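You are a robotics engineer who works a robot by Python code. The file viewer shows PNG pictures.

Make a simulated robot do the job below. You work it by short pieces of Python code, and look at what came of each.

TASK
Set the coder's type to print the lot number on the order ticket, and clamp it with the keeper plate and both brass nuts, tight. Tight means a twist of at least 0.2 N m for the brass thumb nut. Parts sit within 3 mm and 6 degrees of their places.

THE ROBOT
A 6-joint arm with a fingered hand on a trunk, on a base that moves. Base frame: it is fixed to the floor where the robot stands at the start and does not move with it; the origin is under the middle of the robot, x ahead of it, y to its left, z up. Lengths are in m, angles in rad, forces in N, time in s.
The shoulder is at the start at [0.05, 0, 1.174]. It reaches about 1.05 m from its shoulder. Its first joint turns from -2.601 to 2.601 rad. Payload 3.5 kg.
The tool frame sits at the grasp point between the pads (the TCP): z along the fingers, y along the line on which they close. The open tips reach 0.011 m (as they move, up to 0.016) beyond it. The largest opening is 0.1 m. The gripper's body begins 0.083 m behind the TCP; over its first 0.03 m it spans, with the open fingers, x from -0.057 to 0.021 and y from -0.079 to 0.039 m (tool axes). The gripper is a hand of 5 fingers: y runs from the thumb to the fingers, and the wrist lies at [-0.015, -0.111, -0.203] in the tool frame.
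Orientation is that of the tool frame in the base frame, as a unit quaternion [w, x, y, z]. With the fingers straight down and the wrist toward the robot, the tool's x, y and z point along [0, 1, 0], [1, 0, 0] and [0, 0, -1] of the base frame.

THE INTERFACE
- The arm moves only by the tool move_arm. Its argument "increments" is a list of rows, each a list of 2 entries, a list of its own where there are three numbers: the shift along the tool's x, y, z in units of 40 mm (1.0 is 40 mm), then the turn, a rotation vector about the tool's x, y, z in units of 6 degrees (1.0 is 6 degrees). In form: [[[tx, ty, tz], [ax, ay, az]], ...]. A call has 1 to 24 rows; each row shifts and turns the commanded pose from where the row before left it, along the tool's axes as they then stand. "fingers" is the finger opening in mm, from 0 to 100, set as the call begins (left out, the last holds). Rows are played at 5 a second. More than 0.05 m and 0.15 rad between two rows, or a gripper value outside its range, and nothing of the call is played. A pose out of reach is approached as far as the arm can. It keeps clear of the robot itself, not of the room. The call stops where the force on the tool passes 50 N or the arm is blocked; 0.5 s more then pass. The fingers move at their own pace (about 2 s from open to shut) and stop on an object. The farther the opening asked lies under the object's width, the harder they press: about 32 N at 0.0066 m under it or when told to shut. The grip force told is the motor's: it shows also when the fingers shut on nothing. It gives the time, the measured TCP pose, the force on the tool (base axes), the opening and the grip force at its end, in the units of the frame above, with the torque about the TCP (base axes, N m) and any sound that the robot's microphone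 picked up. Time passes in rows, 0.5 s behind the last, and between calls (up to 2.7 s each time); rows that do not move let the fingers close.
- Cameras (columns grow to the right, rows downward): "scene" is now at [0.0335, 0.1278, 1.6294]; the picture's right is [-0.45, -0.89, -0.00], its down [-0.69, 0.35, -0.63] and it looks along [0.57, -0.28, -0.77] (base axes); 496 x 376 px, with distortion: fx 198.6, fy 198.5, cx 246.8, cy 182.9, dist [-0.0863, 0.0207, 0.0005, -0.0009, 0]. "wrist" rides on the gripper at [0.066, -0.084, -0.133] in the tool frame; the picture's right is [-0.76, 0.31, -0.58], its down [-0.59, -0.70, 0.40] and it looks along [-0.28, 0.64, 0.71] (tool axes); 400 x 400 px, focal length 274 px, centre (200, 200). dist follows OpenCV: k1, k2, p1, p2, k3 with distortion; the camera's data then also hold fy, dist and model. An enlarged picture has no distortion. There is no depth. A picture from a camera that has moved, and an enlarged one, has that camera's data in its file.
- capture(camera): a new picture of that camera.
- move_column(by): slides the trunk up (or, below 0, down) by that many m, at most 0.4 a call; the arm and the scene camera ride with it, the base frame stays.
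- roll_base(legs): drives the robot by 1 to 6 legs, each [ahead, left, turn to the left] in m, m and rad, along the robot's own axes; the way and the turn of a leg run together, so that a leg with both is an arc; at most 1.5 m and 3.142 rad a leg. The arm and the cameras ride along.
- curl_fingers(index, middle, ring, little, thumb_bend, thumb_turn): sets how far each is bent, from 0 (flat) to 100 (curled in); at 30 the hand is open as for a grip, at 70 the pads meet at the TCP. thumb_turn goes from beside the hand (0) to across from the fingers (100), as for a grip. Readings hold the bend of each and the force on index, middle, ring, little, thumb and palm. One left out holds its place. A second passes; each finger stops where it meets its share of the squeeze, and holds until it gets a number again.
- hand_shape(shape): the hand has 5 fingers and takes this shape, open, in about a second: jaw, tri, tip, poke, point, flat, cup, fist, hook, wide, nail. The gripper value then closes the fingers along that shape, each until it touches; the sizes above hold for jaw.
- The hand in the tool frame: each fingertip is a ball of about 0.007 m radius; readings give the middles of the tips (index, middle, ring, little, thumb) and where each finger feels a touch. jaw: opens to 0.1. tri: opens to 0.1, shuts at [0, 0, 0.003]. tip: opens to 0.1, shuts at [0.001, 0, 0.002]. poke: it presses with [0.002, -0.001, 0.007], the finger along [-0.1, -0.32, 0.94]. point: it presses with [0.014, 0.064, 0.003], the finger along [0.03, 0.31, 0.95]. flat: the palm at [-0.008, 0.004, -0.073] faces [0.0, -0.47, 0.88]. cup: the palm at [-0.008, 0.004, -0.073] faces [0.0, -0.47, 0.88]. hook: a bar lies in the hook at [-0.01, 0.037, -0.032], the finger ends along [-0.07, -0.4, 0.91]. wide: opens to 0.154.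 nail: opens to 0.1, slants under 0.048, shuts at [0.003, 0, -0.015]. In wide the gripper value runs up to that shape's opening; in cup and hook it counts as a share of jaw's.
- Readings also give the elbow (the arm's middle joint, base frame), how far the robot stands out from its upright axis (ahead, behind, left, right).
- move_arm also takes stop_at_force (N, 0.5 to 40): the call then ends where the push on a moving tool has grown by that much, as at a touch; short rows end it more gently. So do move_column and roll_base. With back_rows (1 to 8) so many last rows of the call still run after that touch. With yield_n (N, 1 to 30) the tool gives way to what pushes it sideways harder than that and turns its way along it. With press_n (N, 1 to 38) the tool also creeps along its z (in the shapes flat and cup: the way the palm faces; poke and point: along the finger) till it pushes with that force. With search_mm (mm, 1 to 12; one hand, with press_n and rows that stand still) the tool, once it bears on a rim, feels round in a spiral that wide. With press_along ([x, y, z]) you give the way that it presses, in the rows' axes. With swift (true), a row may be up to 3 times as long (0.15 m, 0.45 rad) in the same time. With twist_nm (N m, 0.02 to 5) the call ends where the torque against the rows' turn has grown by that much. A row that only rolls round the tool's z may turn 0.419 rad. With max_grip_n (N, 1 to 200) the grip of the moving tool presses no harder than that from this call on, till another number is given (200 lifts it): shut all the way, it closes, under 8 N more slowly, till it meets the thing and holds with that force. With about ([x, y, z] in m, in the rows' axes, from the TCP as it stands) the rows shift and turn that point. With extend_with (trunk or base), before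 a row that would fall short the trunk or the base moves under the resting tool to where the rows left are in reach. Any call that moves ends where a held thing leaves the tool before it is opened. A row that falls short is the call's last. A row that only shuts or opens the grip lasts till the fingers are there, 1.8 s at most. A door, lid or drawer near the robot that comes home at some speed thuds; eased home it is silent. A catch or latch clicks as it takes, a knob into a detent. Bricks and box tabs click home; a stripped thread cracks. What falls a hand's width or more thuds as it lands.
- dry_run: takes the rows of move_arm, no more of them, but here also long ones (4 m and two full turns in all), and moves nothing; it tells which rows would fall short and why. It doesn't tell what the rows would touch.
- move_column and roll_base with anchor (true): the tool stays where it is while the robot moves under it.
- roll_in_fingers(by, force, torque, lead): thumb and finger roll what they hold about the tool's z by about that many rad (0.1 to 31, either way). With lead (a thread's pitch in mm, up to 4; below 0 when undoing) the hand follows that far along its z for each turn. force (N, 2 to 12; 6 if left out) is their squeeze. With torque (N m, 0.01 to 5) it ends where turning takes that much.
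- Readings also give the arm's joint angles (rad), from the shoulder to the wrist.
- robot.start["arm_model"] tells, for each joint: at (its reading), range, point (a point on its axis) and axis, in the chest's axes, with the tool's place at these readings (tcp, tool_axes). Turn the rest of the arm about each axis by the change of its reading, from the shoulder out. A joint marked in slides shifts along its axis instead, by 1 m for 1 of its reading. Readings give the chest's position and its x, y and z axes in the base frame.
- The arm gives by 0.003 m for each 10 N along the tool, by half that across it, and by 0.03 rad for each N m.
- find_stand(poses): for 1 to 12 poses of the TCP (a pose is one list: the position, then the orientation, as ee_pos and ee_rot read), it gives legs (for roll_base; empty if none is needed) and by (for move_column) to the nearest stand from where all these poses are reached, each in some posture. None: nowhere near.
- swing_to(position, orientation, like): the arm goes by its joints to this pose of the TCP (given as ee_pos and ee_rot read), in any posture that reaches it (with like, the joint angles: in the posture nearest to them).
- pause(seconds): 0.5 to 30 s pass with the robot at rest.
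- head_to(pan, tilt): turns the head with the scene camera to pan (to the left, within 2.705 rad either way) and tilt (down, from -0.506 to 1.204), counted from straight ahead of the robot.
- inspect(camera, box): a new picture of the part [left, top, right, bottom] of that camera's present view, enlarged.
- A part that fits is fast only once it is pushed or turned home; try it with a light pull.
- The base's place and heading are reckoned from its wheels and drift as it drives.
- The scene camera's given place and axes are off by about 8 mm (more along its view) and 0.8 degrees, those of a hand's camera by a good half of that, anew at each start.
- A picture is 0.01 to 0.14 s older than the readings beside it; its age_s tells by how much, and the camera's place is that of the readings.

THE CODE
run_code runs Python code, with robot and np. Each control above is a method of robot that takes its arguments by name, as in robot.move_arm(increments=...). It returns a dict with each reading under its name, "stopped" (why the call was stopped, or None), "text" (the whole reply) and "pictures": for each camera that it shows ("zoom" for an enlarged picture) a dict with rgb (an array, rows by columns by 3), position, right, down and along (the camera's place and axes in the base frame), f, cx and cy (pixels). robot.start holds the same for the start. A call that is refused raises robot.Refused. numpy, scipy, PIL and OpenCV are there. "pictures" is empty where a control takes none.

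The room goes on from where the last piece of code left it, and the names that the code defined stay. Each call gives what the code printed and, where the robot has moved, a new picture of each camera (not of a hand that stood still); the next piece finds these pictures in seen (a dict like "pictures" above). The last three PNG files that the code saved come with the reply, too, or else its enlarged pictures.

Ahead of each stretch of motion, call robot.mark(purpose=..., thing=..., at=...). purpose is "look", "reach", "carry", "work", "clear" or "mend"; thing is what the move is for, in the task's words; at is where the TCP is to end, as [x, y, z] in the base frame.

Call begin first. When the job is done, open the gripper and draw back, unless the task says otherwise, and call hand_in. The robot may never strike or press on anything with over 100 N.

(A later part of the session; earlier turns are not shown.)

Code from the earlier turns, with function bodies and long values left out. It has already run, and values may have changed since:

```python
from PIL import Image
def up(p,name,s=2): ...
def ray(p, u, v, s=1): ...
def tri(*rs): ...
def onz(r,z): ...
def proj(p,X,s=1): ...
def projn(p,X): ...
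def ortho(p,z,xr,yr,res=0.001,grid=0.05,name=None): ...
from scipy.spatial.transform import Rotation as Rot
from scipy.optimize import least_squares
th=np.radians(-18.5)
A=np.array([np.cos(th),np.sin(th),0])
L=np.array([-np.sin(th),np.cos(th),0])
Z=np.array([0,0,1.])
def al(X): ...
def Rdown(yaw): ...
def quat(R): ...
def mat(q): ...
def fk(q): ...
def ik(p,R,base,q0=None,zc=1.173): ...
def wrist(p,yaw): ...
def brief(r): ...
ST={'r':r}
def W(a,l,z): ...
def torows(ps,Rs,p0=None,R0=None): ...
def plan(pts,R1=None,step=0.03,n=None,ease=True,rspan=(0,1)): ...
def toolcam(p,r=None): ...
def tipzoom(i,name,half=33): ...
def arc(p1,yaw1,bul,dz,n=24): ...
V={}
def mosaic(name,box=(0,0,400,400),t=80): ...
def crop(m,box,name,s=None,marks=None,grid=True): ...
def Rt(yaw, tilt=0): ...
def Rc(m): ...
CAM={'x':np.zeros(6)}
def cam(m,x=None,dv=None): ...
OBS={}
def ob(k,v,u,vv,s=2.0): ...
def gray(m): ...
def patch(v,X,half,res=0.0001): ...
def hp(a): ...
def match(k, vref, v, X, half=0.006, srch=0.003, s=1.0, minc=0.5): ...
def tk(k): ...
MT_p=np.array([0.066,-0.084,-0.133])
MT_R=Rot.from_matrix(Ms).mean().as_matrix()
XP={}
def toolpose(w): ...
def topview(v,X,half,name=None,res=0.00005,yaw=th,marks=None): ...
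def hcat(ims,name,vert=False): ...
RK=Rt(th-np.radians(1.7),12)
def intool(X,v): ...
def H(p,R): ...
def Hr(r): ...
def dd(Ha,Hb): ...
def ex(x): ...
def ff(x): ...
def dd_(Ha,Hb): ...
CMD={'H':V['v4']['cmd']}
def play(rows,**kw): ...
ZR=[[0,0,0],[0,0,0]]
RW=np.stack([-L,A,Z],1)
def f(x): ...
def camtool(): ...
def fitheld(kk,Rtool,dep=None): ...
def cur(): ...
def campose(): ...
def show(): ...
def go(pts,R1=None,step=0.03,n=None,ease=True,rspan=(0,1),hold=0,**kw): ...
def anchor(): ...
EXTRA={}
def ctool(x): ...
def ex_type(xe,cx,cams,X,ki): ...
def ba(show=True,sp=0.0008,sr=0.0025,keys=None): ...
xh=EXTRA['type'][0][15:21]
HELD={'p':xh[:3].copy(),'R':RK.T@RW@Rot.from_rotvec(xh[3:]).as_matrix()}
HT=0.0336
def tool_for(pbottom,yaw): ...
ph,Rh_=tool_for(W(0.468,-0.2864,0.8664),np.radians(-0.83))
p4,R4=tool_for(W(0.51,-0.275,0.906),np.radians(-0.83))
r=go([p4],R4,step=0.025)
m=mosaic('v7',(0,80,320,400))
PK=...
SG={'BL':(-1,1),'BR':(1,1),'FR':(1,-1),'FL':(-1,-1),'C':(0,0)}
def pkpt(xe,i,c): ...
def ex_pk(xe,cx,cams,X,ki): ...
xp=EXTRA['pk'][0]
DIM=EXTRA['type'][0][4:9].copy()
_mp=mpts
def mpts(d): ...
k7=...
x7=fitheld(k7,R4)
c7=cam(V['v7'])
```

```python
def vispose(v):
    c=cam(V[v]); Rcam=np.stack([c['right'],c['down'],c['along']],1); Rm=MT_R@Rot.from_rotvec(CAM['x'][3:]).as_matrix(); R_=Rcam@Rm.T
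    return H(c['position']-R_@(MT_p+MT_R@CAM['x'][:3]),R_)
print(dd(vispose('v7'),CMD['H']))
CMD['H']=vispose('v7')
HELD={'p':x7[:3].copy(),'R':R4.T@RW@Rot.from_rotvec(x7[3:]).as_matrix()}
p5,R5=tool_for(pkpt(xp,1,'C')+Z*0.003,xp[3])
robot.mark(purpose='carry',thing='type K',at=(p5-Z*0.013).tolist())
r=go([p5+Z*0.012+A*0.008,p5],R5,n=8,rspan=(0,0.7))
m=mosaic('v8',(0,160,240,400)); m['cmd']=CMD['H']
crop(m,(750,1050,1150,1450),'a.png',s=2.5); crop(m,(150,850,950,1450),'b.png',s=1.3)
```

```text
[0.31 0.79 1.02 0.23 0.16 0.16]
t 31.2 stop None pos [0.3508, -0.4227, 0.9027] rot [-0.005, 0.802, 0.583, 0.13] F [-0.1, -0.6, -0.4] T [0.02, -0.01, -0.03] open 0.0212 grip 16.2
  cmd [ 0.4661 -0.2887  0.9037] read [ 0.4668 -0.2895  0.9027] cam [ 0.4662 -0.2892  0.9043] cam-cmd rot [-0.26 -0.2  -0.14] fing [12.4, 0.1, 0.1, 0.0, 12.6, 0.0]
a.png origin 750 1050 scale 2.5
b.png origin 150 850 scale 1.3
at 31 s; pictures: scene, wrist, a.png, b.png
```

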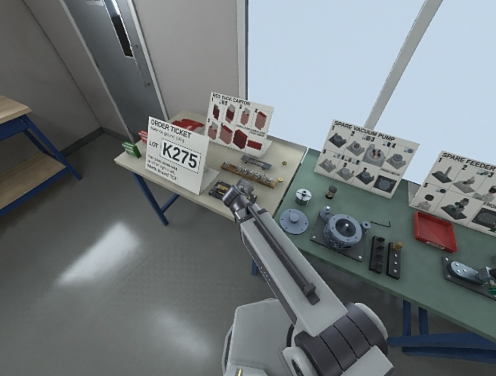

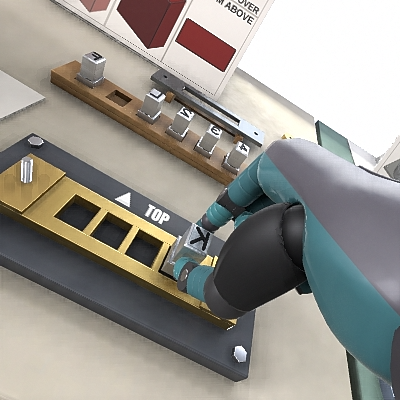

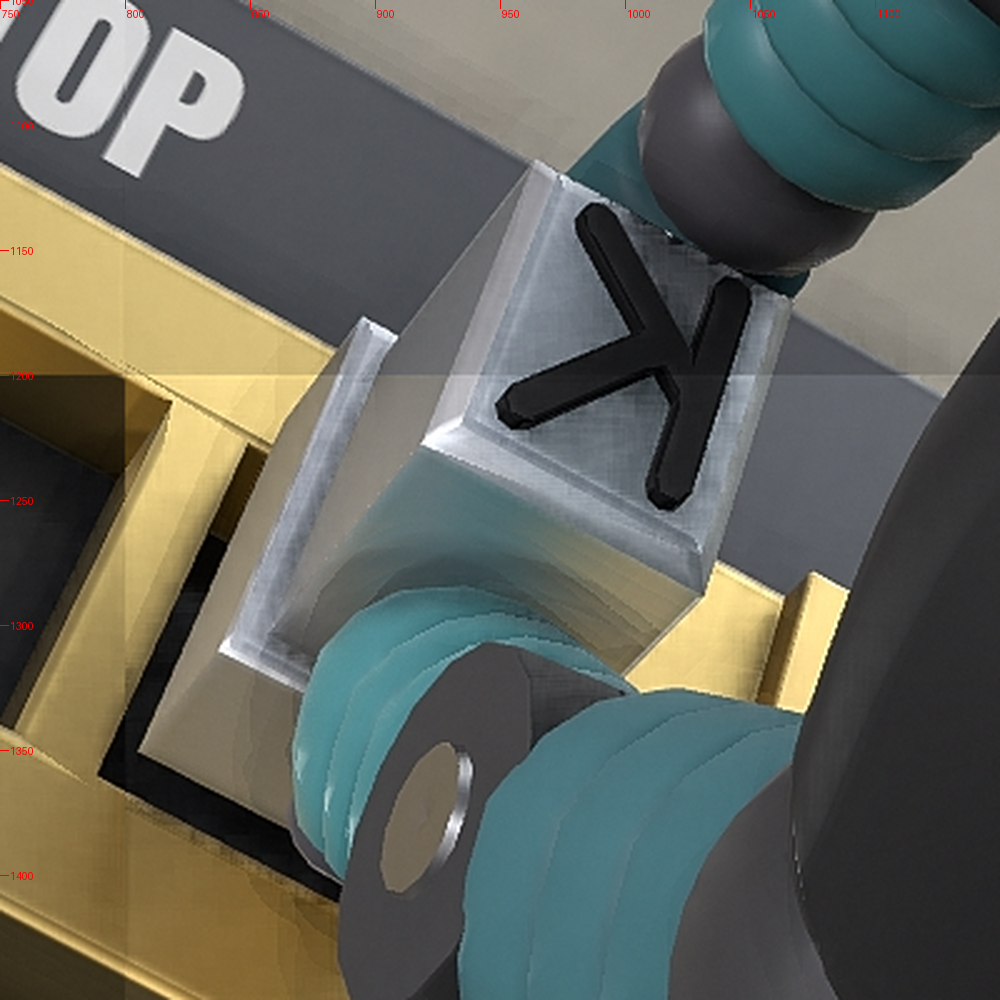

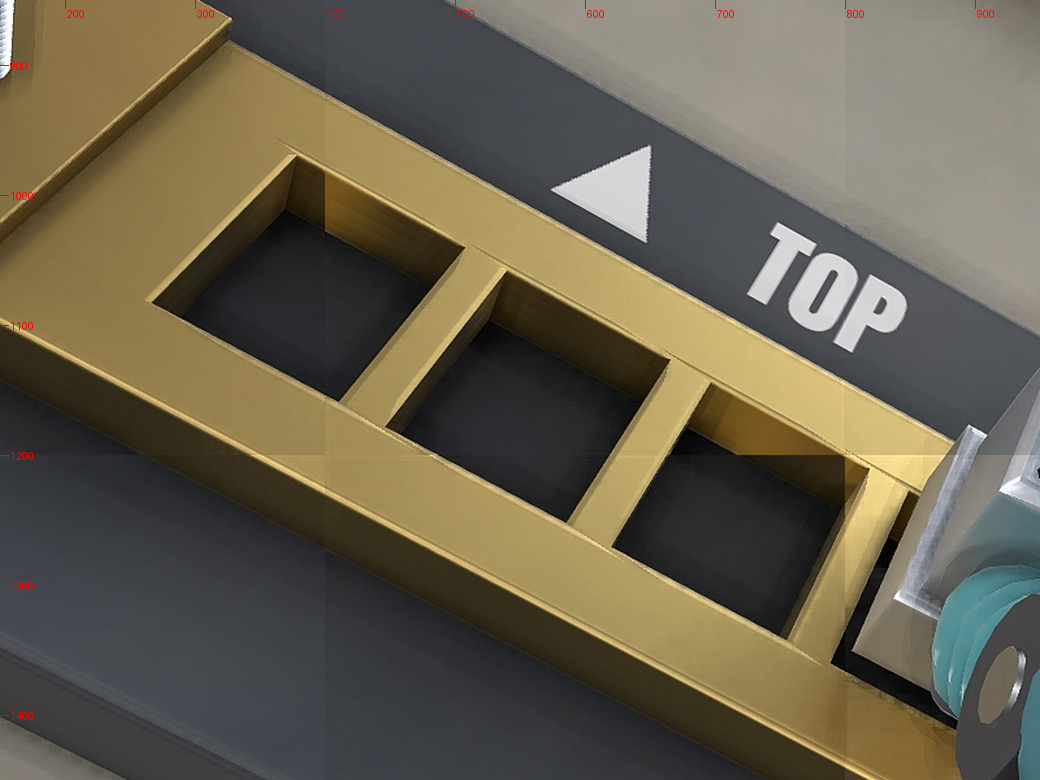

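```python
def cv(o,s,pts): return {k:(o[0]+u/s,o[1]+v/s) for k,(u,v) in pts.items()}
def locate(v,pk=None,extra=None):
    xp=EXTRA['pk'][0]; Xs=[];us=[];ss=[]
    for k,uv in (pk or {}).items(): Xs.append(pkpt(xp,*k));us.append(uv);ss.append(1.2)
    for k in OBS:
        if v in OBS[k] and k in XP: Xs.append(XP[k]);us.append(OBS[k][v][:2]);ss.append(OBS[k][v][2])
    for X,uv in (extra or []): Xs.append(X);us.append(uv);ss.append(1.5)
    Xs,us,ss=np.array(Xs),np.array(us),np.array(ss)
    f=lambda dv:np.r_[((projn(cam(V[v],dv=dv),Xs)-us)/ss[:,None]).ravel(),dv[:3]/0.0008,dv[3:]/0.003]
    s=least_squares(f,np.zeros(6),x_scale=0.001,loss='soft_l1',f_scale=2); V[v]['dv']=s.x
    print('locate',v,'n',len(Xs),'dv',(s.x*1000).round(2),'rms',np.sqrt((s.fun[:-6]**2).mean()).round(2),'vis-cmd',dd(vispose(v),V[v]['cmd']))
def fitheld2(kk,Rtool):
    M=mpts(DIM); c=camtool(); P_=np.array([M[n] for n in kk]); U=np.array(list(kk.values()))
    def f(x):
        R=Rtool.T@RW@Rot.from_rotvec(x[3:]).as_matrix()
        return (projn(c,x[:3]+P_@R.T)-U).ravel()
    s=least_squares(f,np.array([0,0,-0.005,0,0,0]),x_scale=[.001]*3+[.03]*3); x=s.x
    C=np.linalg.inv(s.jac.T@s.jac)
    print('top in tool',(x[:3]*1000).round(2),'rot right/away/up',np.degrees(x[3:]).round(2),'rms',np.sqrt((s.fun**2).mean()).round(2),'sd',(np.sqrt(np.diag(C))*[1e3,1e3,1e3,57,57,57]).round(2))
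    return {'p':x[:3].copy(),'R':Rtool.T@RW@Rot.from_rotvec(x[3:]).as_matrix()}
def offs(Ht,i):
    xp=EXTRA['pk'][0]; Rt_=Ht[:3,:3]@HELD['R']; pb=Ht[:3,3]+Ht[:3,:3]@HELD['p']-Rt_[:,2]*HT
    print('foot - pocket (a,l,z) mm',(al(pb-pkpt(xp,i,'C'))*1000).round(2),'rot right/away/up',Rot.from_matrix((RW@Rot.from_euler('z',xp[3]).as_matrix()).T@Rt_).as_rotvec(degrees=True).round(2))
pk8=cv((150,850),1.3,{(4,'BL'):(296,156),(4,'BR'):(465,247),(4,'FR'):(339,402),(4,'FL'):(151,301),(3,'BL'):(505,271),(3,'BR'):(670,360),(3,'FR'):(567,523),(3,'FL'):(386,426),(2,'BL'):(711,383),(2,'BR'):(868,468),(2,'FR'):(786,639),(2,'FL'):(612,547)})
pk8.update(cv((750,1050),2.5,{(1,'BL'):(249,444),(1,'FL'):(98,775)}))
for k,h in (('TOP',.012),('tri',.010)): print(k,match(k,'v7','v8',XP[k],half=h,srch=0.005))
locate('v8',pk8)
k8=cv((750,1050),2.5,{'tBL':(534,159),'tBR':(793,299),'tFR':(703,593),'tFL':(422,443),'bFL':(272,633),'fBL':(362,317),'fFL':(219,650),'gFL':(138,752),'gBL':(277,430)})
Hv=vispose('v8'); offs(Hv,1); HELD=fitheld2(k8,Hv[:3,:3]); offs(Hv,1)
```

```text
TOP (array([ 0.0006, -0.0002,  0.    ]), np.float32(0.9565437))
tri (array([ 0.0005, -0.    ,  0.    ]), np.float32(0.86777407))
locate v8 n 16 dv [ 0.35 -0.1  -0.82  0.39  0.56 -0.57] rms 0.4 vis-cmd [ 0.29 -0.55 -0.25 -0.25 -0.16 -0.17]
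foot - pocket (a,l,z) mm [ 0.36 -0.66  2.75] rot right/away/up [ 0.16 -0.25 -0.17]
top in tool [ 4.28  2.74 -8.86] rot right/away/up [ 0.86 -0.55 -0.44] rms 0.51 sd [0.23 0.31 0.48 0.22 0.21 0.23]
foot - pocket (a,l,z) mm [ 0.23 -0.78  3.13] rot right/away/up [ 0.87 -0.54  0.56]
at 31 s; pictures: none, as the robot has not moved
```

```python
H7={'p':x7[:3].copy(),'R':R4.T@RW@Rot.from_rotvec(x7[3:]).as_matrix()}
HELD={'p':0.3*H7['p']+0.7*HELD['p'],'R':Rot.from_matrix([H7['R'],HELD['R']]).mean([0.3,0.7]).as_matrix()}
CMD['H']=Hv
def insert(i,depth=0.0108,force=3.0,dl=0,da=0):
    xp=EXTRA['pk'][0]; c=pkpt(xp,i,'C')+L*dl+A*da
    p,R=tool_for(c,xp[3]); h=cur()[0][2]-p[2]
    zs=[h-0.0005,h-0.001]+list(np.arange(h-0.0025,-depth,-0.002))+[-depth]
    r=play(torows([p+Z*z for z in zs],[R]*len(zs)),stop_at_force=force); show(); print('rim level tcp z',p[2]); return r
robot.mark(purpose='carry',thing='type K',at=(p5-Z*0.013).tolist())
r=insert(1)
m=mosaic('v9',(0,160,240,320)); m['cmd']=CMD['H']
crop(m,(750,1050,1150,1450),'a.png',s=2.5)
```

```text
t 33.7 stop stopped in row 9: the force on the tool changed by as much as was asked; the commanded pose now lies on the row's line, as far along as the tool got pos [0.35, -0.4215, 0.8913] rot [-0.01, 0.806, 0.578, 0.128] F [-1.2, 0.8, 0.8] T [0.0, 0.02, -0.01] open 0.0154 grip 15.8
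  cmd [ 0.4664 -0.2886  0.8896] read [ 0.4657 -0.2887  0.8913] cam [ 0.4656 -0.2867  0.8917] cam-cmd rot [-0.15 -0.05 -0.19] fing [13.1, 0.1, 0.0, 0.0, 13.2, 0.0]
rim level tcp z 0.9004403315426955
a.png origin 750 1050 scale 2.5
at 34 s; pictures: scene, wrist, a.png
```

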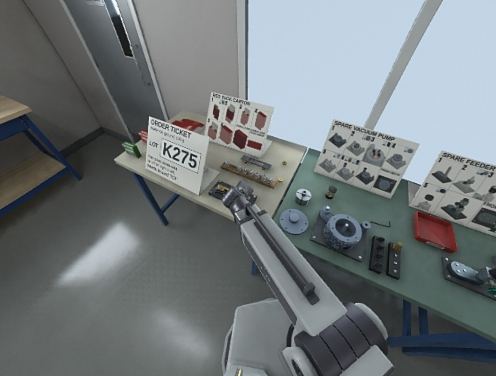

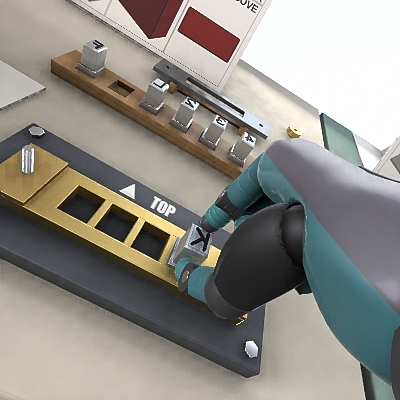

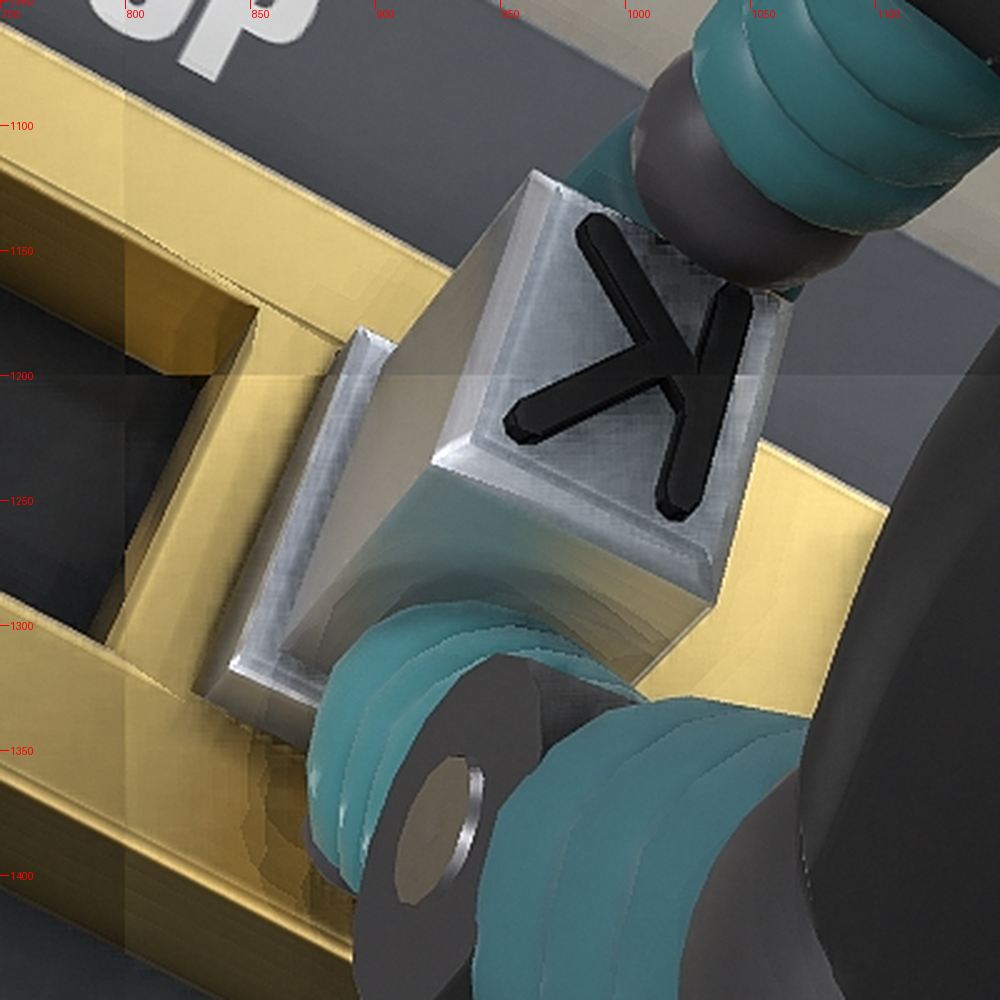

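```python
for k,h in (('TOP',.012),('tri',.010)): print(k,match(k,'v8','v9',XP[k],half=h,srch=0.005))
pk9=cv((750,1050),2.5,{(2,'BR'):(258,308),(2,'FR'):(103,646)})
locate('v9',pk9)
k9=cv((750,1050),2.5,{'tBL':(533,168),'tBR':(795,303),'tFR':(715,606),'tFL':(431,461),'bFL':(283,652),'fBL':(360,326),'fFL':(229,665)})
Hv=vispose('v9'); HELD=fitheld2(k9,Hv[:3,:3]); offs(Hv,1)
hcat([topview(v,XP['2']-Z*0.002,0.0135,res=0.0000675) for v in ('v1','v2','v6')],'a.png')
print(al(XP['2']),al(EXTRA['type'][0][:3]),al(XP['K']))
```

```text
TOP (array([-0.0003,  0.0016,  0.    ]), np.float32(0.963961))
tri (array([-0.0002,  0.0015,  0.    ]), np.float32(0.93933433))
locate v9 n 4 dv [ 0.29 -1.24  0.2  -2.54  1.    0.62] rms 0.43 vis-cmd [-0.07  0.57  2.34 -0.3  -0.04 -0.15]
top in tool [ 3.94  2.15 -9.21] rot right/away/up [ 0.89 -0.7   0.77] rms 0.48 sd [0.25 0.34 0.53 0.31 0.3  0.27]
foot - pocket (a,l,z) mm [-0.35 -0.17 -8.15] rot right/away/up [ 0.9  -0.69  1.77]
[ 0.6395 -0.2301  0.8951] [ 0.6407 -0.1556  0.8934] [ 0.6414 -0.1557  0.8952]
at 34 s; pictures: a.png
```

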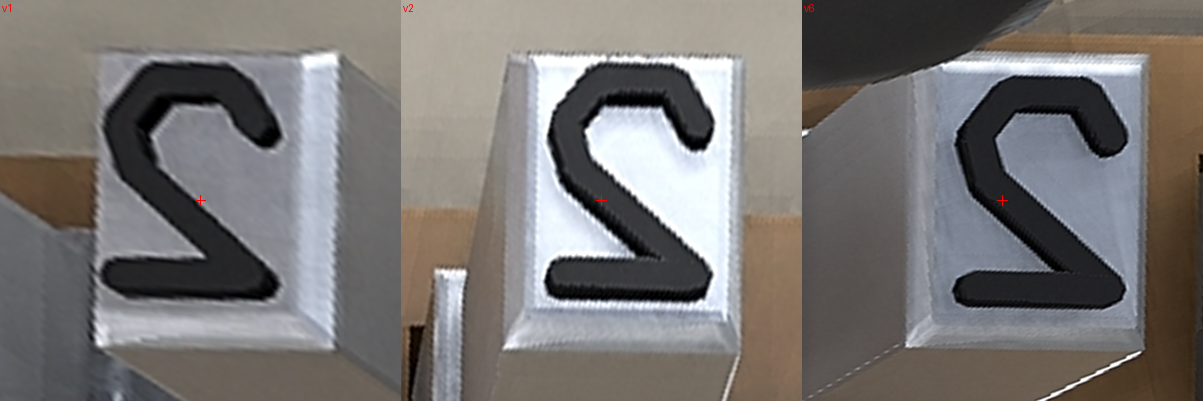

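```python
CMD['H']=Hv
pc,Rc_=cur()
robot.mark(purpose='clear',thing='type K',at=(pc+Z*0.03).tolist())
r=play(torows([pc-Z*0.0005]*3+[pc+Z*0.004,pc+Z*0.014,pc+Z*0.028],[Rc_]*6),fingers=34); show()
TY={'2':W(0.6395,-0.2316,0.8932)}
R2=Rdown(th-np.radians(0.8)); pg=TY['2']-Z*0.007
robot.mark(purpose='reach',thing='type 2',at=pg.tolist())
pc,_=cur()
r=go([pc+Z*0.008+A*0.03+L*0.008,pg+Z*0.04-A*0.03-L*0.008,pg+Z*0.022,pg],R2,step=0.022,rspan=(0,0.75))
m=mosaic('v10',(0,80,240,400)); m['cmd']=CMD['H']
crop(m,(750,1050,1150,1450),'a.png',s=2.5)
yy=robot.inspect(camera='scene',box=[205,165,267,212])['pictures']['zoom']; up(yy,'b.png')
```

```text
t 36.2 stop None pos [0.3503, -0.4215, 0.9194] rot [-0.009, 0.805, 0.579, 0.129] F [-0.6, -0.3, -1.2] T [-0.01, -0.04, 0.0] open 0.0387 grip 0.0
  cmd [ 0.4663 -0.2881  0.92  ] read [ 0.4659 -0.2886  0.9194] cam [ 0.466  -0.289   0.9199] cam-cmd rot [0.06 0.05 0.12] fing [0.0, 0.0, 0.0, 0.0, 0.0, 0.1]
t 39.1 stop None pos [0.5329, -0.4223, 0.8858] rot [-0.001, 0.815, 0.58, 0.001] F [1.1, -0.2, 0.8] T [-0.01, -0.03, -0.01] open 0.0387 grip 0.0
  cmd [ 0.6395 -0.2316  0.8862] read [ 0.6394 -0.2314  0.8858] cam [ 0.6386 -0.2311  0.8859] cam-cmd rot [ 0.24 -0.    0.07] fing [0.0, 0.1, 0.0, 0.0, 0.1, 0.0]
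a.png origin 750 1050 scale 2.5
at 39 s; pictures: scene, wrist, a.png, b.png
```

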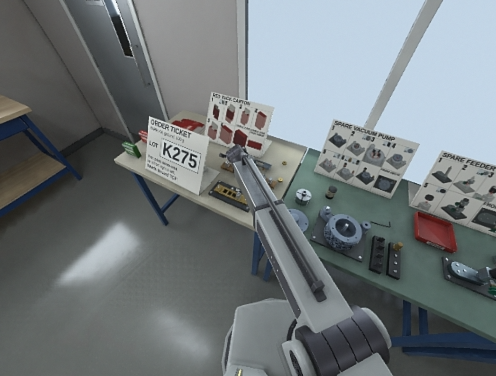

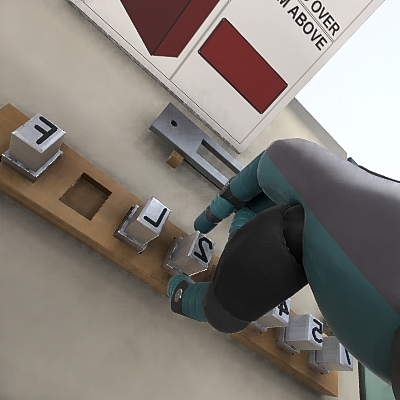

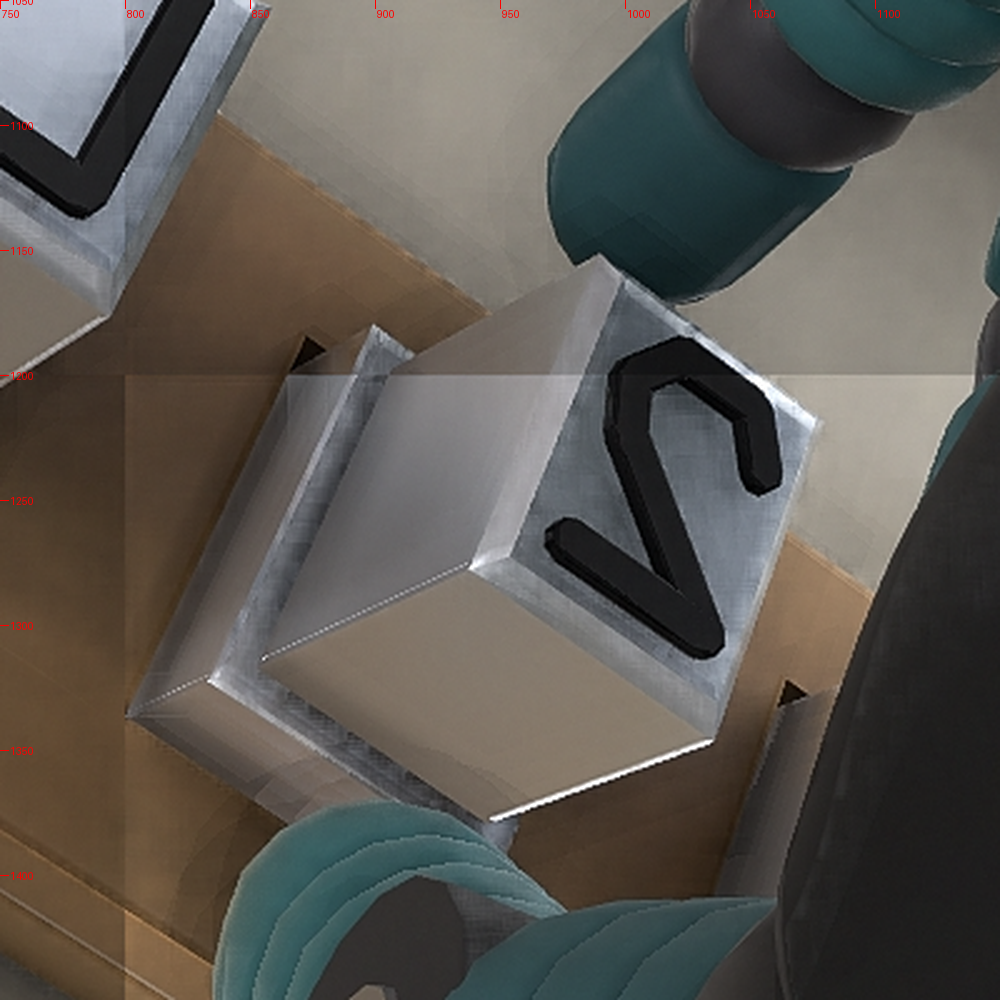

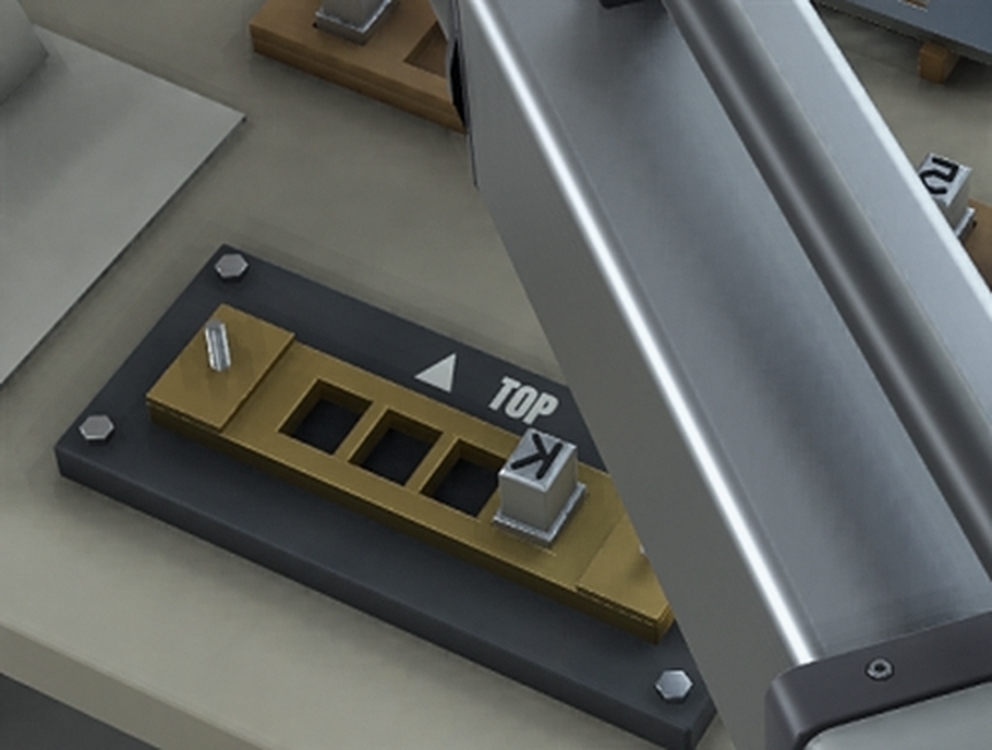

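```python
O=(750,1050)
k10=cv(O,2.5,{'tBL':(597,253),'tBR':(819,421),'tFR':(713,741),'tFL':(469,566),'bFL':(261,659),'bFR':(491,821),'fBL':(373,324),'fFL':(208,681)})
h=fitheld2(k10,R2); print(r['fingertips'])
def grip(h,name,force=16):
    mid=h['p']-h['R'][:,2]*(0.003-h['p'][2]); d=np.array([mid[0]-0.0005,mid[1],0]); print('shift',d*1000)
    r=play([[(d/0.04).tolist(),[0,0,0]],ZR,ZR,ZR,ZR,ZR],fingers=0,max_grip_n=force); show(); print(r['fingertips'],r.get('touch'))
    m=mosaic(name,(80,160,240,320)); m['cmd']=CMD['H']; crop(m,(750,1050,1150,1450),'a.png',s=2.5); return r
if np.abs(h['p'][:2]).max()<0.003:
    robot.mark(purpose='reach',thing='type 2',at=pg.tolist()); r=grip(h,'v11')
```

```text
top in tool [-1.24 -0.55 -6.77] rot right/away/up [-0.09 -0.41 -1.25] rms 0.98 sd [0.24 0.3  0.49 0.3  0.3  0.27]
[[0.0004, 0.0233, 0.0039], [-0.0094, -0.0122, -0.0323], [-0.0228, -0.0167, -0.0409], [-0.0324, -0.0158, -0.0489], [0.0001, -0.0258, 0.0025]]
shift [-1.8085 -0.5687  0.    ]
t 40.8 stop None pos [0.5319, -0.423, 0.8856] rot [-0.001, 0.815, 0.58, 0.001] F [-0.3, -0.6, -0.2] T [0.01, 0.0, 0.02] open 0.0164 grip 16.1
  cmd [ 0.6389 -0.2334  0.8862] read [ 0.6386 -0.2324  0.8856] cam [ 0.638  -0.2325  0.8871] cam-cmd rot [0.26 0.05 0.14] fing [2.3, 0.1, 0.0, 0.1, 2.6, 0.0]
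[[0.0014, 0.0171, 0.0034], [-0.0094, -0.0122, -0.0323], [-0.0228, -0.0167, -0.0409], [-0.0324, -0.0158, -0.0489], [0.0003, -0.0143, 0.0025]] [[0.001, 0.0108, 0.0026], None, None, None, [0.0004, -0.0086, 0.0034]]
a.png origin 750 1050 scale 2.5
at 41 s; pictures: scene, wrist, a.png
```

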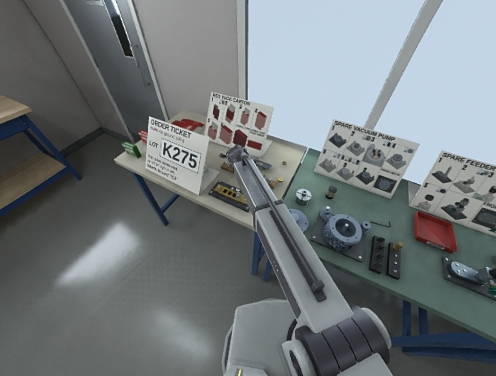

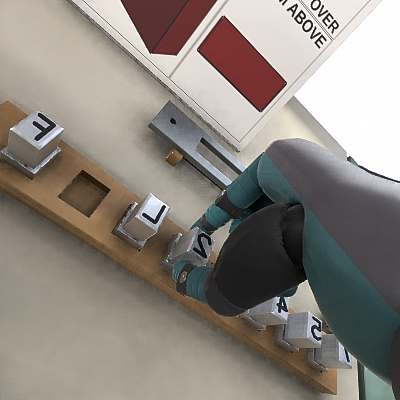

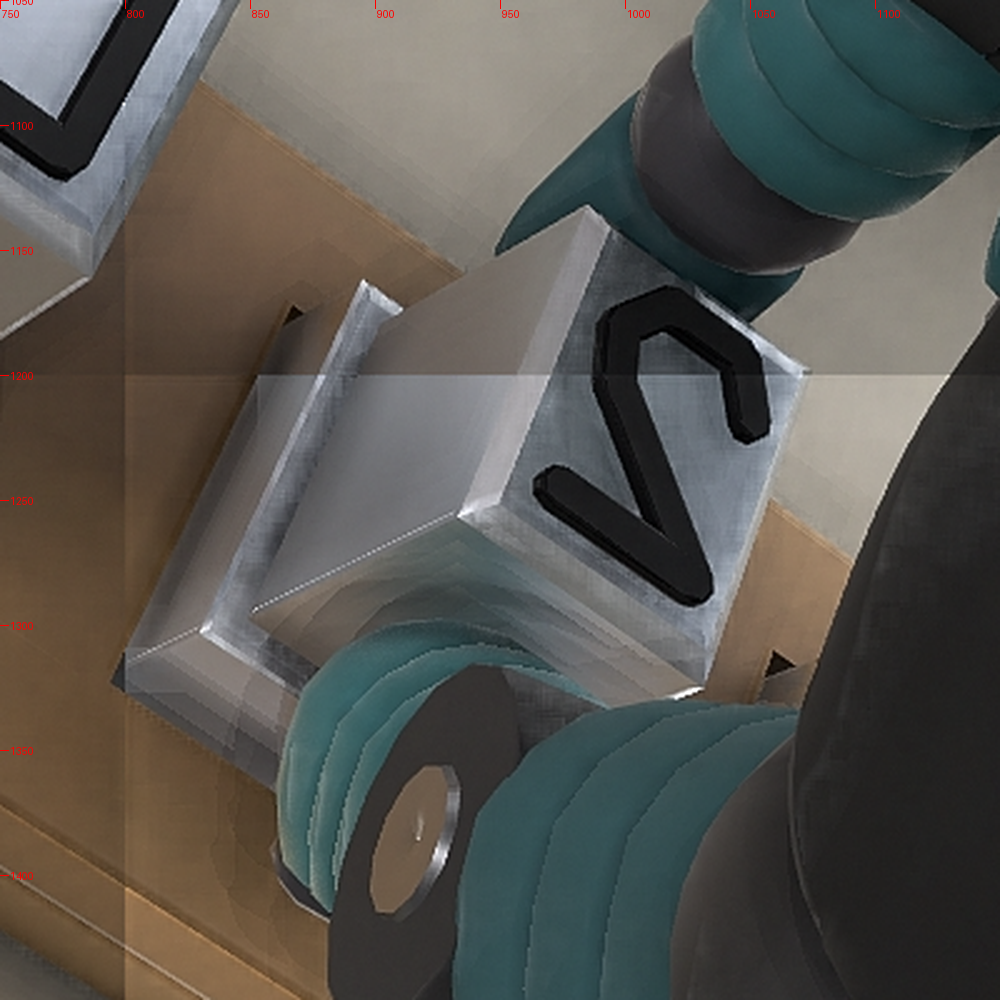

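```python
k11=cv(O,2.5,{'tBL':(586,205),'tBR':(810,372),'tFR':(702,691),'tFL':(457,514),'bFL':(251,610),'fBL':(364,280),'fFL':(199,630)})
HELD=fitheld2(k11,R2)
def carry(i,thing,name,lift=0.03,hov=0.004):
    xp=EXTRA['pk'][0]; p,R=tool_for(pkpt(xp,i,'C')+Z*hov,xp[3]); pc,Rc_=cur()
    robot.mark(purpose='carry',thing=thing,at=(p-Z*(hov+0.01)).tolist())
    ps,Rs=plan([pc+Z*0.010],Rc_,n=3,ease=False); rows=torows(ps,Rs)
    Hs=CMD['H'].copy(); CMD['H']=H(ps[-1],Rs[-1])
    top=max(pc[2]+lift,p[2]+0.012); u=np.r_[(p-pc)[:2],0]; u/=np.linalg.norm(u)
    w1=pc+Z*(lift-0.005)+u*0.008; w2=pc+u*0.045; w2[2]=top; w3=p+A*0.03+L*0.004; w3[2]=top
    ps2,Rs2=plan([w1,w2,w3,p+Z*0.005+A*0.004,p],R,step=0.018,rspan=(0.1,0.8)); rows+=torows(ps2,Rs2); CMD['H']=Hs
    r=play(rows); show(); print(r['fingertips'],r.get('touch'))
    m=mosaic(name,(0,160,240,400)); m['cmd']=CMD['H']; crop(m,(750,1050,1150,1450),'a.png',s=2.5); crop(m,(150,850,950,1450),'b.png',s=1.3); return r
r=carry(2,'type 2','v12')
```

```text
top in tool [ 0.56  1.24 -7.18] rot right/away/up [ 0.09 -0.31 -1.22] rms 0.99 sd [0.26 0.34 0.54 0.32 0.35 0.3 ]
t 44.5 stop None pos [0.359, -0.3957, 0.9052] rot [-0.003, 0.814, 0.58, 0.004] F [-0.3, 0.1, -0.7] T [0.0, 0.01, -0.02] open 0.0181 grip 15.9
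  cmd [ 0.4672 -0.261   0.907 ] read [ 0.466  -0.2613  0.9052] cam [ 0.4664 -0.2612  0.9077] cam-cmd rot [ 0.33 -0.13 -0.1 ] fing [14.7, 0.0, 0.0, 0.1, 14.7, 0.0]
[[0.0022, 0.0141, 0.0031], [-0.0083, -0.0164, -0.0487], [-0.0236, -0.0197, -0.0554], [-0.0317, -0.0165, -0.0623], [0.0019, -0.0138, 0.0026]] [[0.002, 0.0109, 0.003], None, None, None, [0.0028, -0.0092, 0.0034]]
a.png origin 750 1050 scale 2.5
b.png origin 150 850 scale 1.3
at 44 s; pictures: scene, wrist, a.png, b.png
```

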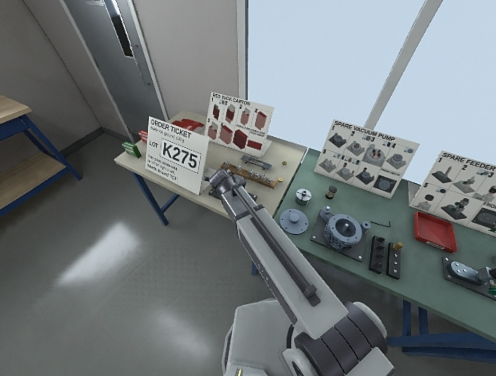

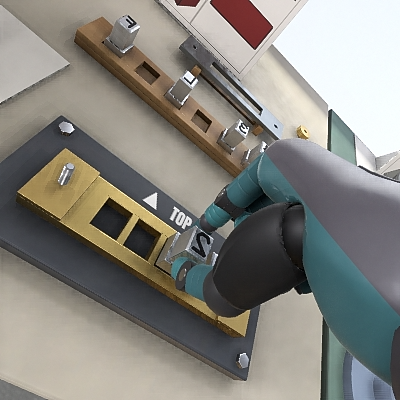

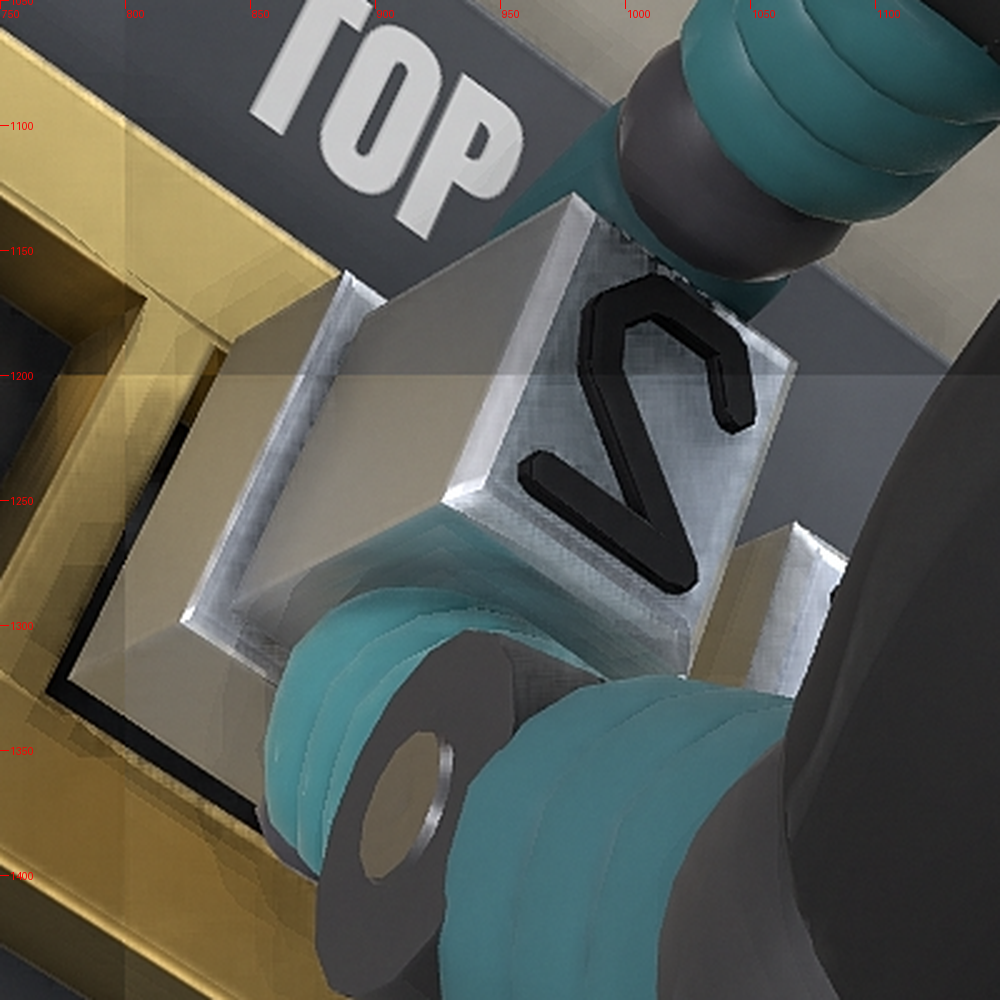

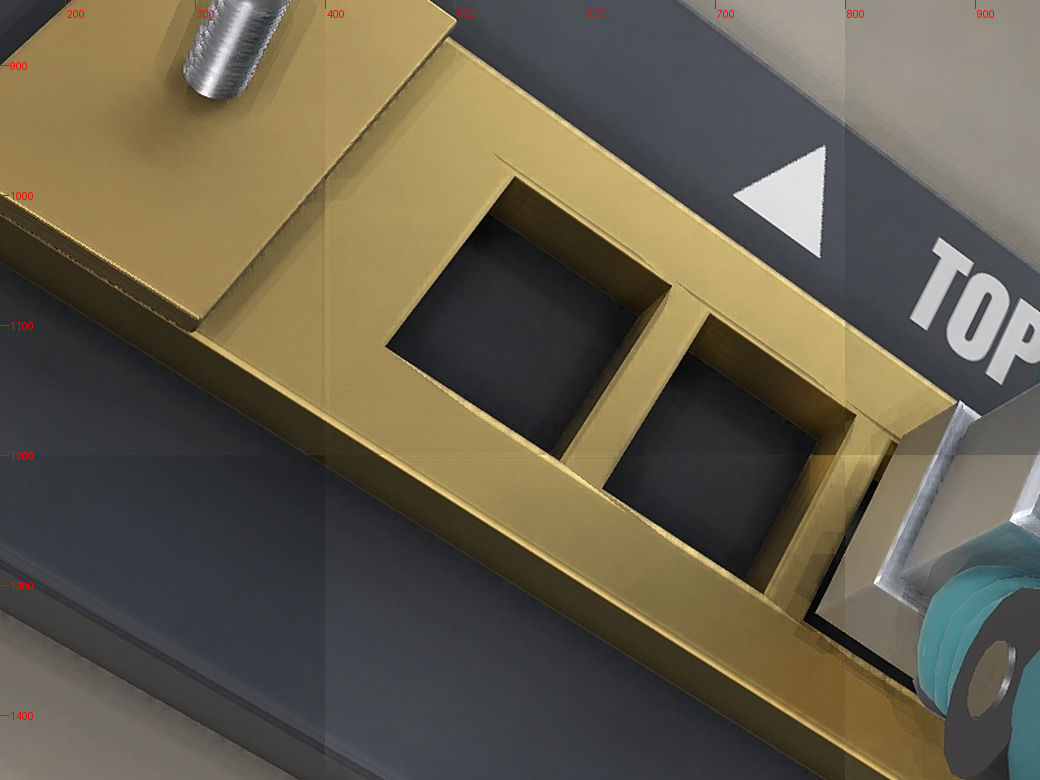

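```python
pk12=cv((150,850),1.3,{(4,'BL'):(515,177),(4,'BR'):(672,287),(4,'FR'):(559,461),(4,'FL'):(385,346),(3,'BL'):(709,314),(3,'BR'):(857,416),(3,'FR'):(765,595),(3,'FL'):(602,488)})
pk12.update(cv(O,2.5,{(2,'BL'):(215,346),(2,'FL'):(46,692)}))
for k,h_ in (('TOP',.010),('tri',.010)): print(k,match(k,'v8','v12',XP[k],half=h_,srch=0.005))
locate('v12',pk12)
k12=cv(O,2.5,{'tBL':(573,192),'tBR':(798,362),'tFR':(688,678),'tFL':(441,501),'bFL':(232,604),'fBL':(347,270),'fFL':(180,622),'gFL':(67,679),'gBL':(229,346)})
Hv=vispose('v12'); Hold=HELD; HELD=fitheld2(k12,Hv[:3,:3]); offs(Hv,2)
```

```text
TOP (array([0.0002, 0.0001, 0.    ]), np.float32(0.98750305))
tri (array([0.0003, 0.0002, 0.    ]), np.float32(0.7047334))
locate v12 n 12 dv [ 0.19 -0.39 -0.63 -0.19  0.07 -0.11] rms 0.36 vis-cmd [-0.52 -0.57  0.08  0.32 -0.13 -0.1 ]
top in tool [ 2.09  0.62 -8.29] rot right/away/up [-1.08  0.49 -1.45] rms 0.88 sd [0.23 0.3  0.48 0.22 0.24 0.25]
foot - pocket (a,l,z) mm [-1.76  1.21  5.22] rot right/away/up [-1.09  0.48 -0.45]
at 44 s; pictures: none, as the robot has not moved
```

```python
def deeper(h,dz):
    d=h['p']-camtool()['position']; return {'p':h['p']+d/d[2]*dz,'R':h['R']}
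HELD=deeper(HELD,0.0004); HELD['R']=Rot.from_matrix([Hold['R'],HELD['R']]).mean([0.2,0.8]).as_matrix(); offs(Hv,2)
CMD['H']=Hv
def insert(i,depth=0.0105,force=3.5):
    xp=EXTRA['pk'][0]; c=pkpt(xp,i,'C')
    p,R=tool_for(c,xp[3]); h=cur()[0][2]-p[2]
    zs=[h-0.001,max(h-0.002,0.0015),0.001,-0.0005,-0.002,-0.004,-0.006,-0.008,-depth]
    r=play(torows([p+Z*z for z in zs],[R]*len(zs)),stop_at_force=force); show(); print('rim level tcp z',p[2]); return r
r=insert(2)
m=mosaic('v13',(80,160,240,320)); m['cmd']=CMD['H']
crop(m,(750,1050,1150,1450),'a.png',s=2.5)
```

```text
foot - pocket (a,l,z) mm [-1.35  1.    4.82] rot right/away/up [-0.84  0.45 -0.38]
t 47.1 stop stopped in row 9: the force on the tool changed by as much as was asked; the commanded pose now lies on the row's line, as far along as the tool got pos [0.3593, -0.3966, 0.8931] rot [0.002, 0.813, 0.583, 0.006] F [-1.3, 1.0, 0.9] T [-0.02, 0.03, 0.0] open 0.0182 grip 16.1
  cmd [ 0.4677 -0.2624  0.8918] read [ 0.4666 -0.2621  0.8931] cam [ 0.4677 -0.2616  0.8936] cam-cmd rot [0.3  0.11 0.08] fing [14.7, 0.0, 0.0, 0.0, 15.8, 0.1]
rim level tcp z 0.9022847087351601
a.png origin 750 1050 scale 2.5
at 47 s; pictures: scene, wrist, a.png
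```

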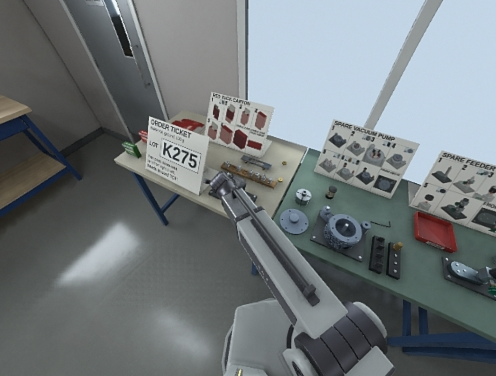

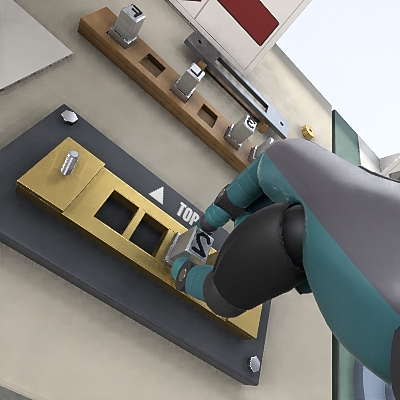

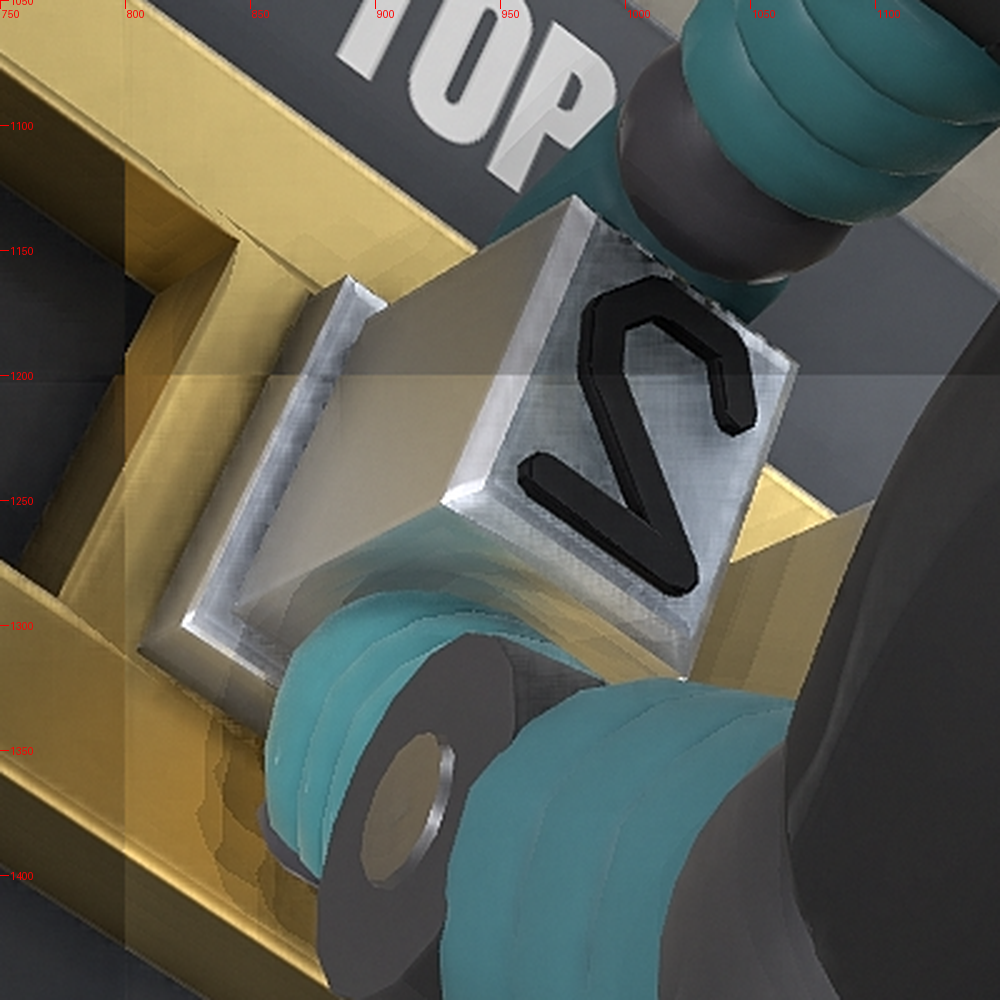

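```python
for k,h_ in (('tri',.010),('TOP',.006)): print(k,match(k,'v12','v13',XP[k],half=h_,srch=0.005))
locate('v13',cv(O,2.5,{(3,'BR'):(238,240),(3,'FR'):(57,597)})); Hv=vispose('v13'); offs(Hv,2)
g7=W(0.6355,-0.3835,0.8932); g5=W(0.6363,-0.3455,0.8932)
hcat([topview('v1',g7,0.0135,res=0.0000675),topview('v1',g5,0.0135,res=0.0000675),topview('v1',TY['2'],0.0135,res=0.0000675)],'a.png')
```

```text
tri (array([-0.0001,  0.0007,  0.    ]), np.float32(0.90308136))
TOP (array([-0.0002,  0.0007,  0.    ]), np.float32(0.9565657))
locate v13 n 4 dv [ 0.26 -0.59 -0.04 -0.97  0.51  0.27] rms 0.29 vis-cmd [0.39 0.15 1.81 0.23 0.12 0.09]
foot - pocket (a,l,z) mm [ 0.34  0.26 -8.68] rot right/away/up [-0.13  0.23  0.09]
at 47 s; pictures: a.png
```

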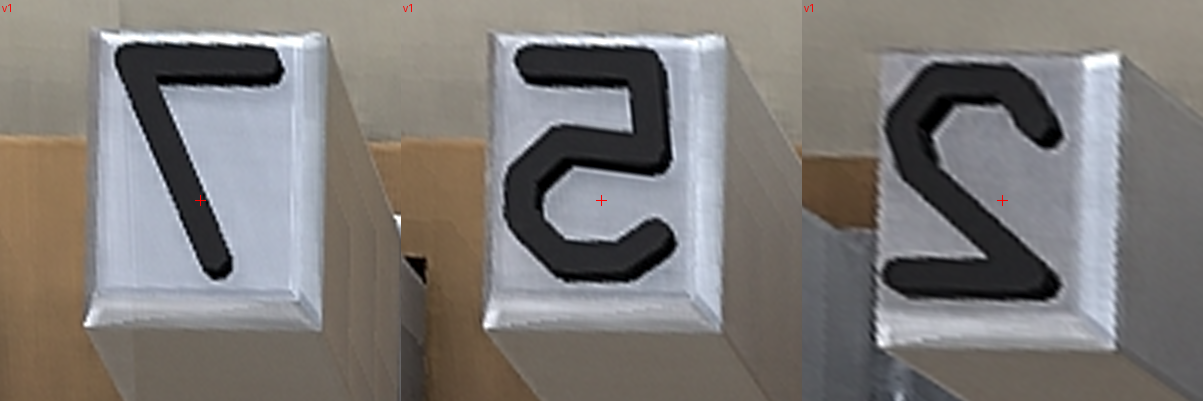

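```python
TY['7']=W(0.6369,-0.3843,0.8932); TY['5']=W(0.6376,-0.3461,0.8932)
def release_and_reach(prev,nxt,name):
    pc,Rc_=cur()
    robot.mark(purpose='clear',thing='type '+prev,at=(pc+Z*0.03).tolist())
    r=play(torows([pc-Z*0.0008]*3+[pc+Z*0.004,pc+Z*0.014,pc+Z*0.028],[Rc_]*6),fingers=33); show()
    Rg=Rdown(th-np.radians(1.0)); pg=TY[nxt]-Z*0.007-L*0.0008
    robot.mark(purpose='reach',thing='type '+nxt,at=pg.tolist())
    pc,_=cur(); u=np.r_[(pg-pc)[:2],0]; u/=np.linalg.norm(u)
    r=go([pc+Z*0.007+u*0.03,pg+Z*0.04-u*0.03,pg+Z*0.022,pg],Rg,step=0.022,rspan=(0,0.75))
    m=mosaic(name,(80,80,240,320)); m['cmd']=CMD['H']
    crop(m,(750,1050,1150,1450),'a.png',s=2.5)
    yy=robot.inspect(camera='scene',box=[205,165,267,212])['pictures']['zoom']; up(yy,'b.png'); return r
CMD['H']=Hv
r=release_and_reach('2','7','v14')
```

```text
t 49.8 stop None pos [0.3601, -0.3978, 0.9199] rot [0.002, 0.813, 0.583, 0.006] F [0.5, 0.0, 0.1] T [0.01, -0.02, -0.02] open 0.0335 grip 0.1
  cmd [ 0.4681 -0.2622  0.9216] read [ 0.4677 -0.263   0.9199] cam [ 0.4683 -0.2628  0.9211] cam-cmd rot [0.01 0.17 0.09] fing [0.1, 0.0, 0.0, 0.1, 0.0, 0.1]
t 53.0 stop None pos [0.4831, -0.5661, 0.8848] rot [0.0, 0.814, 0.58, 0.002] F [0.3, -0.1, 0.2] T [-0.01, -0.01, -0.01] open 0.0335 grip 0.1
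  cmd [ 0.6369 -0.3851  0.8862] read [ 0.6378 -0.3836  0.8848] cam [ 0.6382 -0.3838  0.8846] cam-cmd rot [ 0.2  -0.18  0.45] fing [0.0, 0.1, 0.0, 0.1, 0.0, 0.1]
a.png origin 750 1050 scale 2.5
at 53 s; pictures: scene, wrist, a.png, b.png
```

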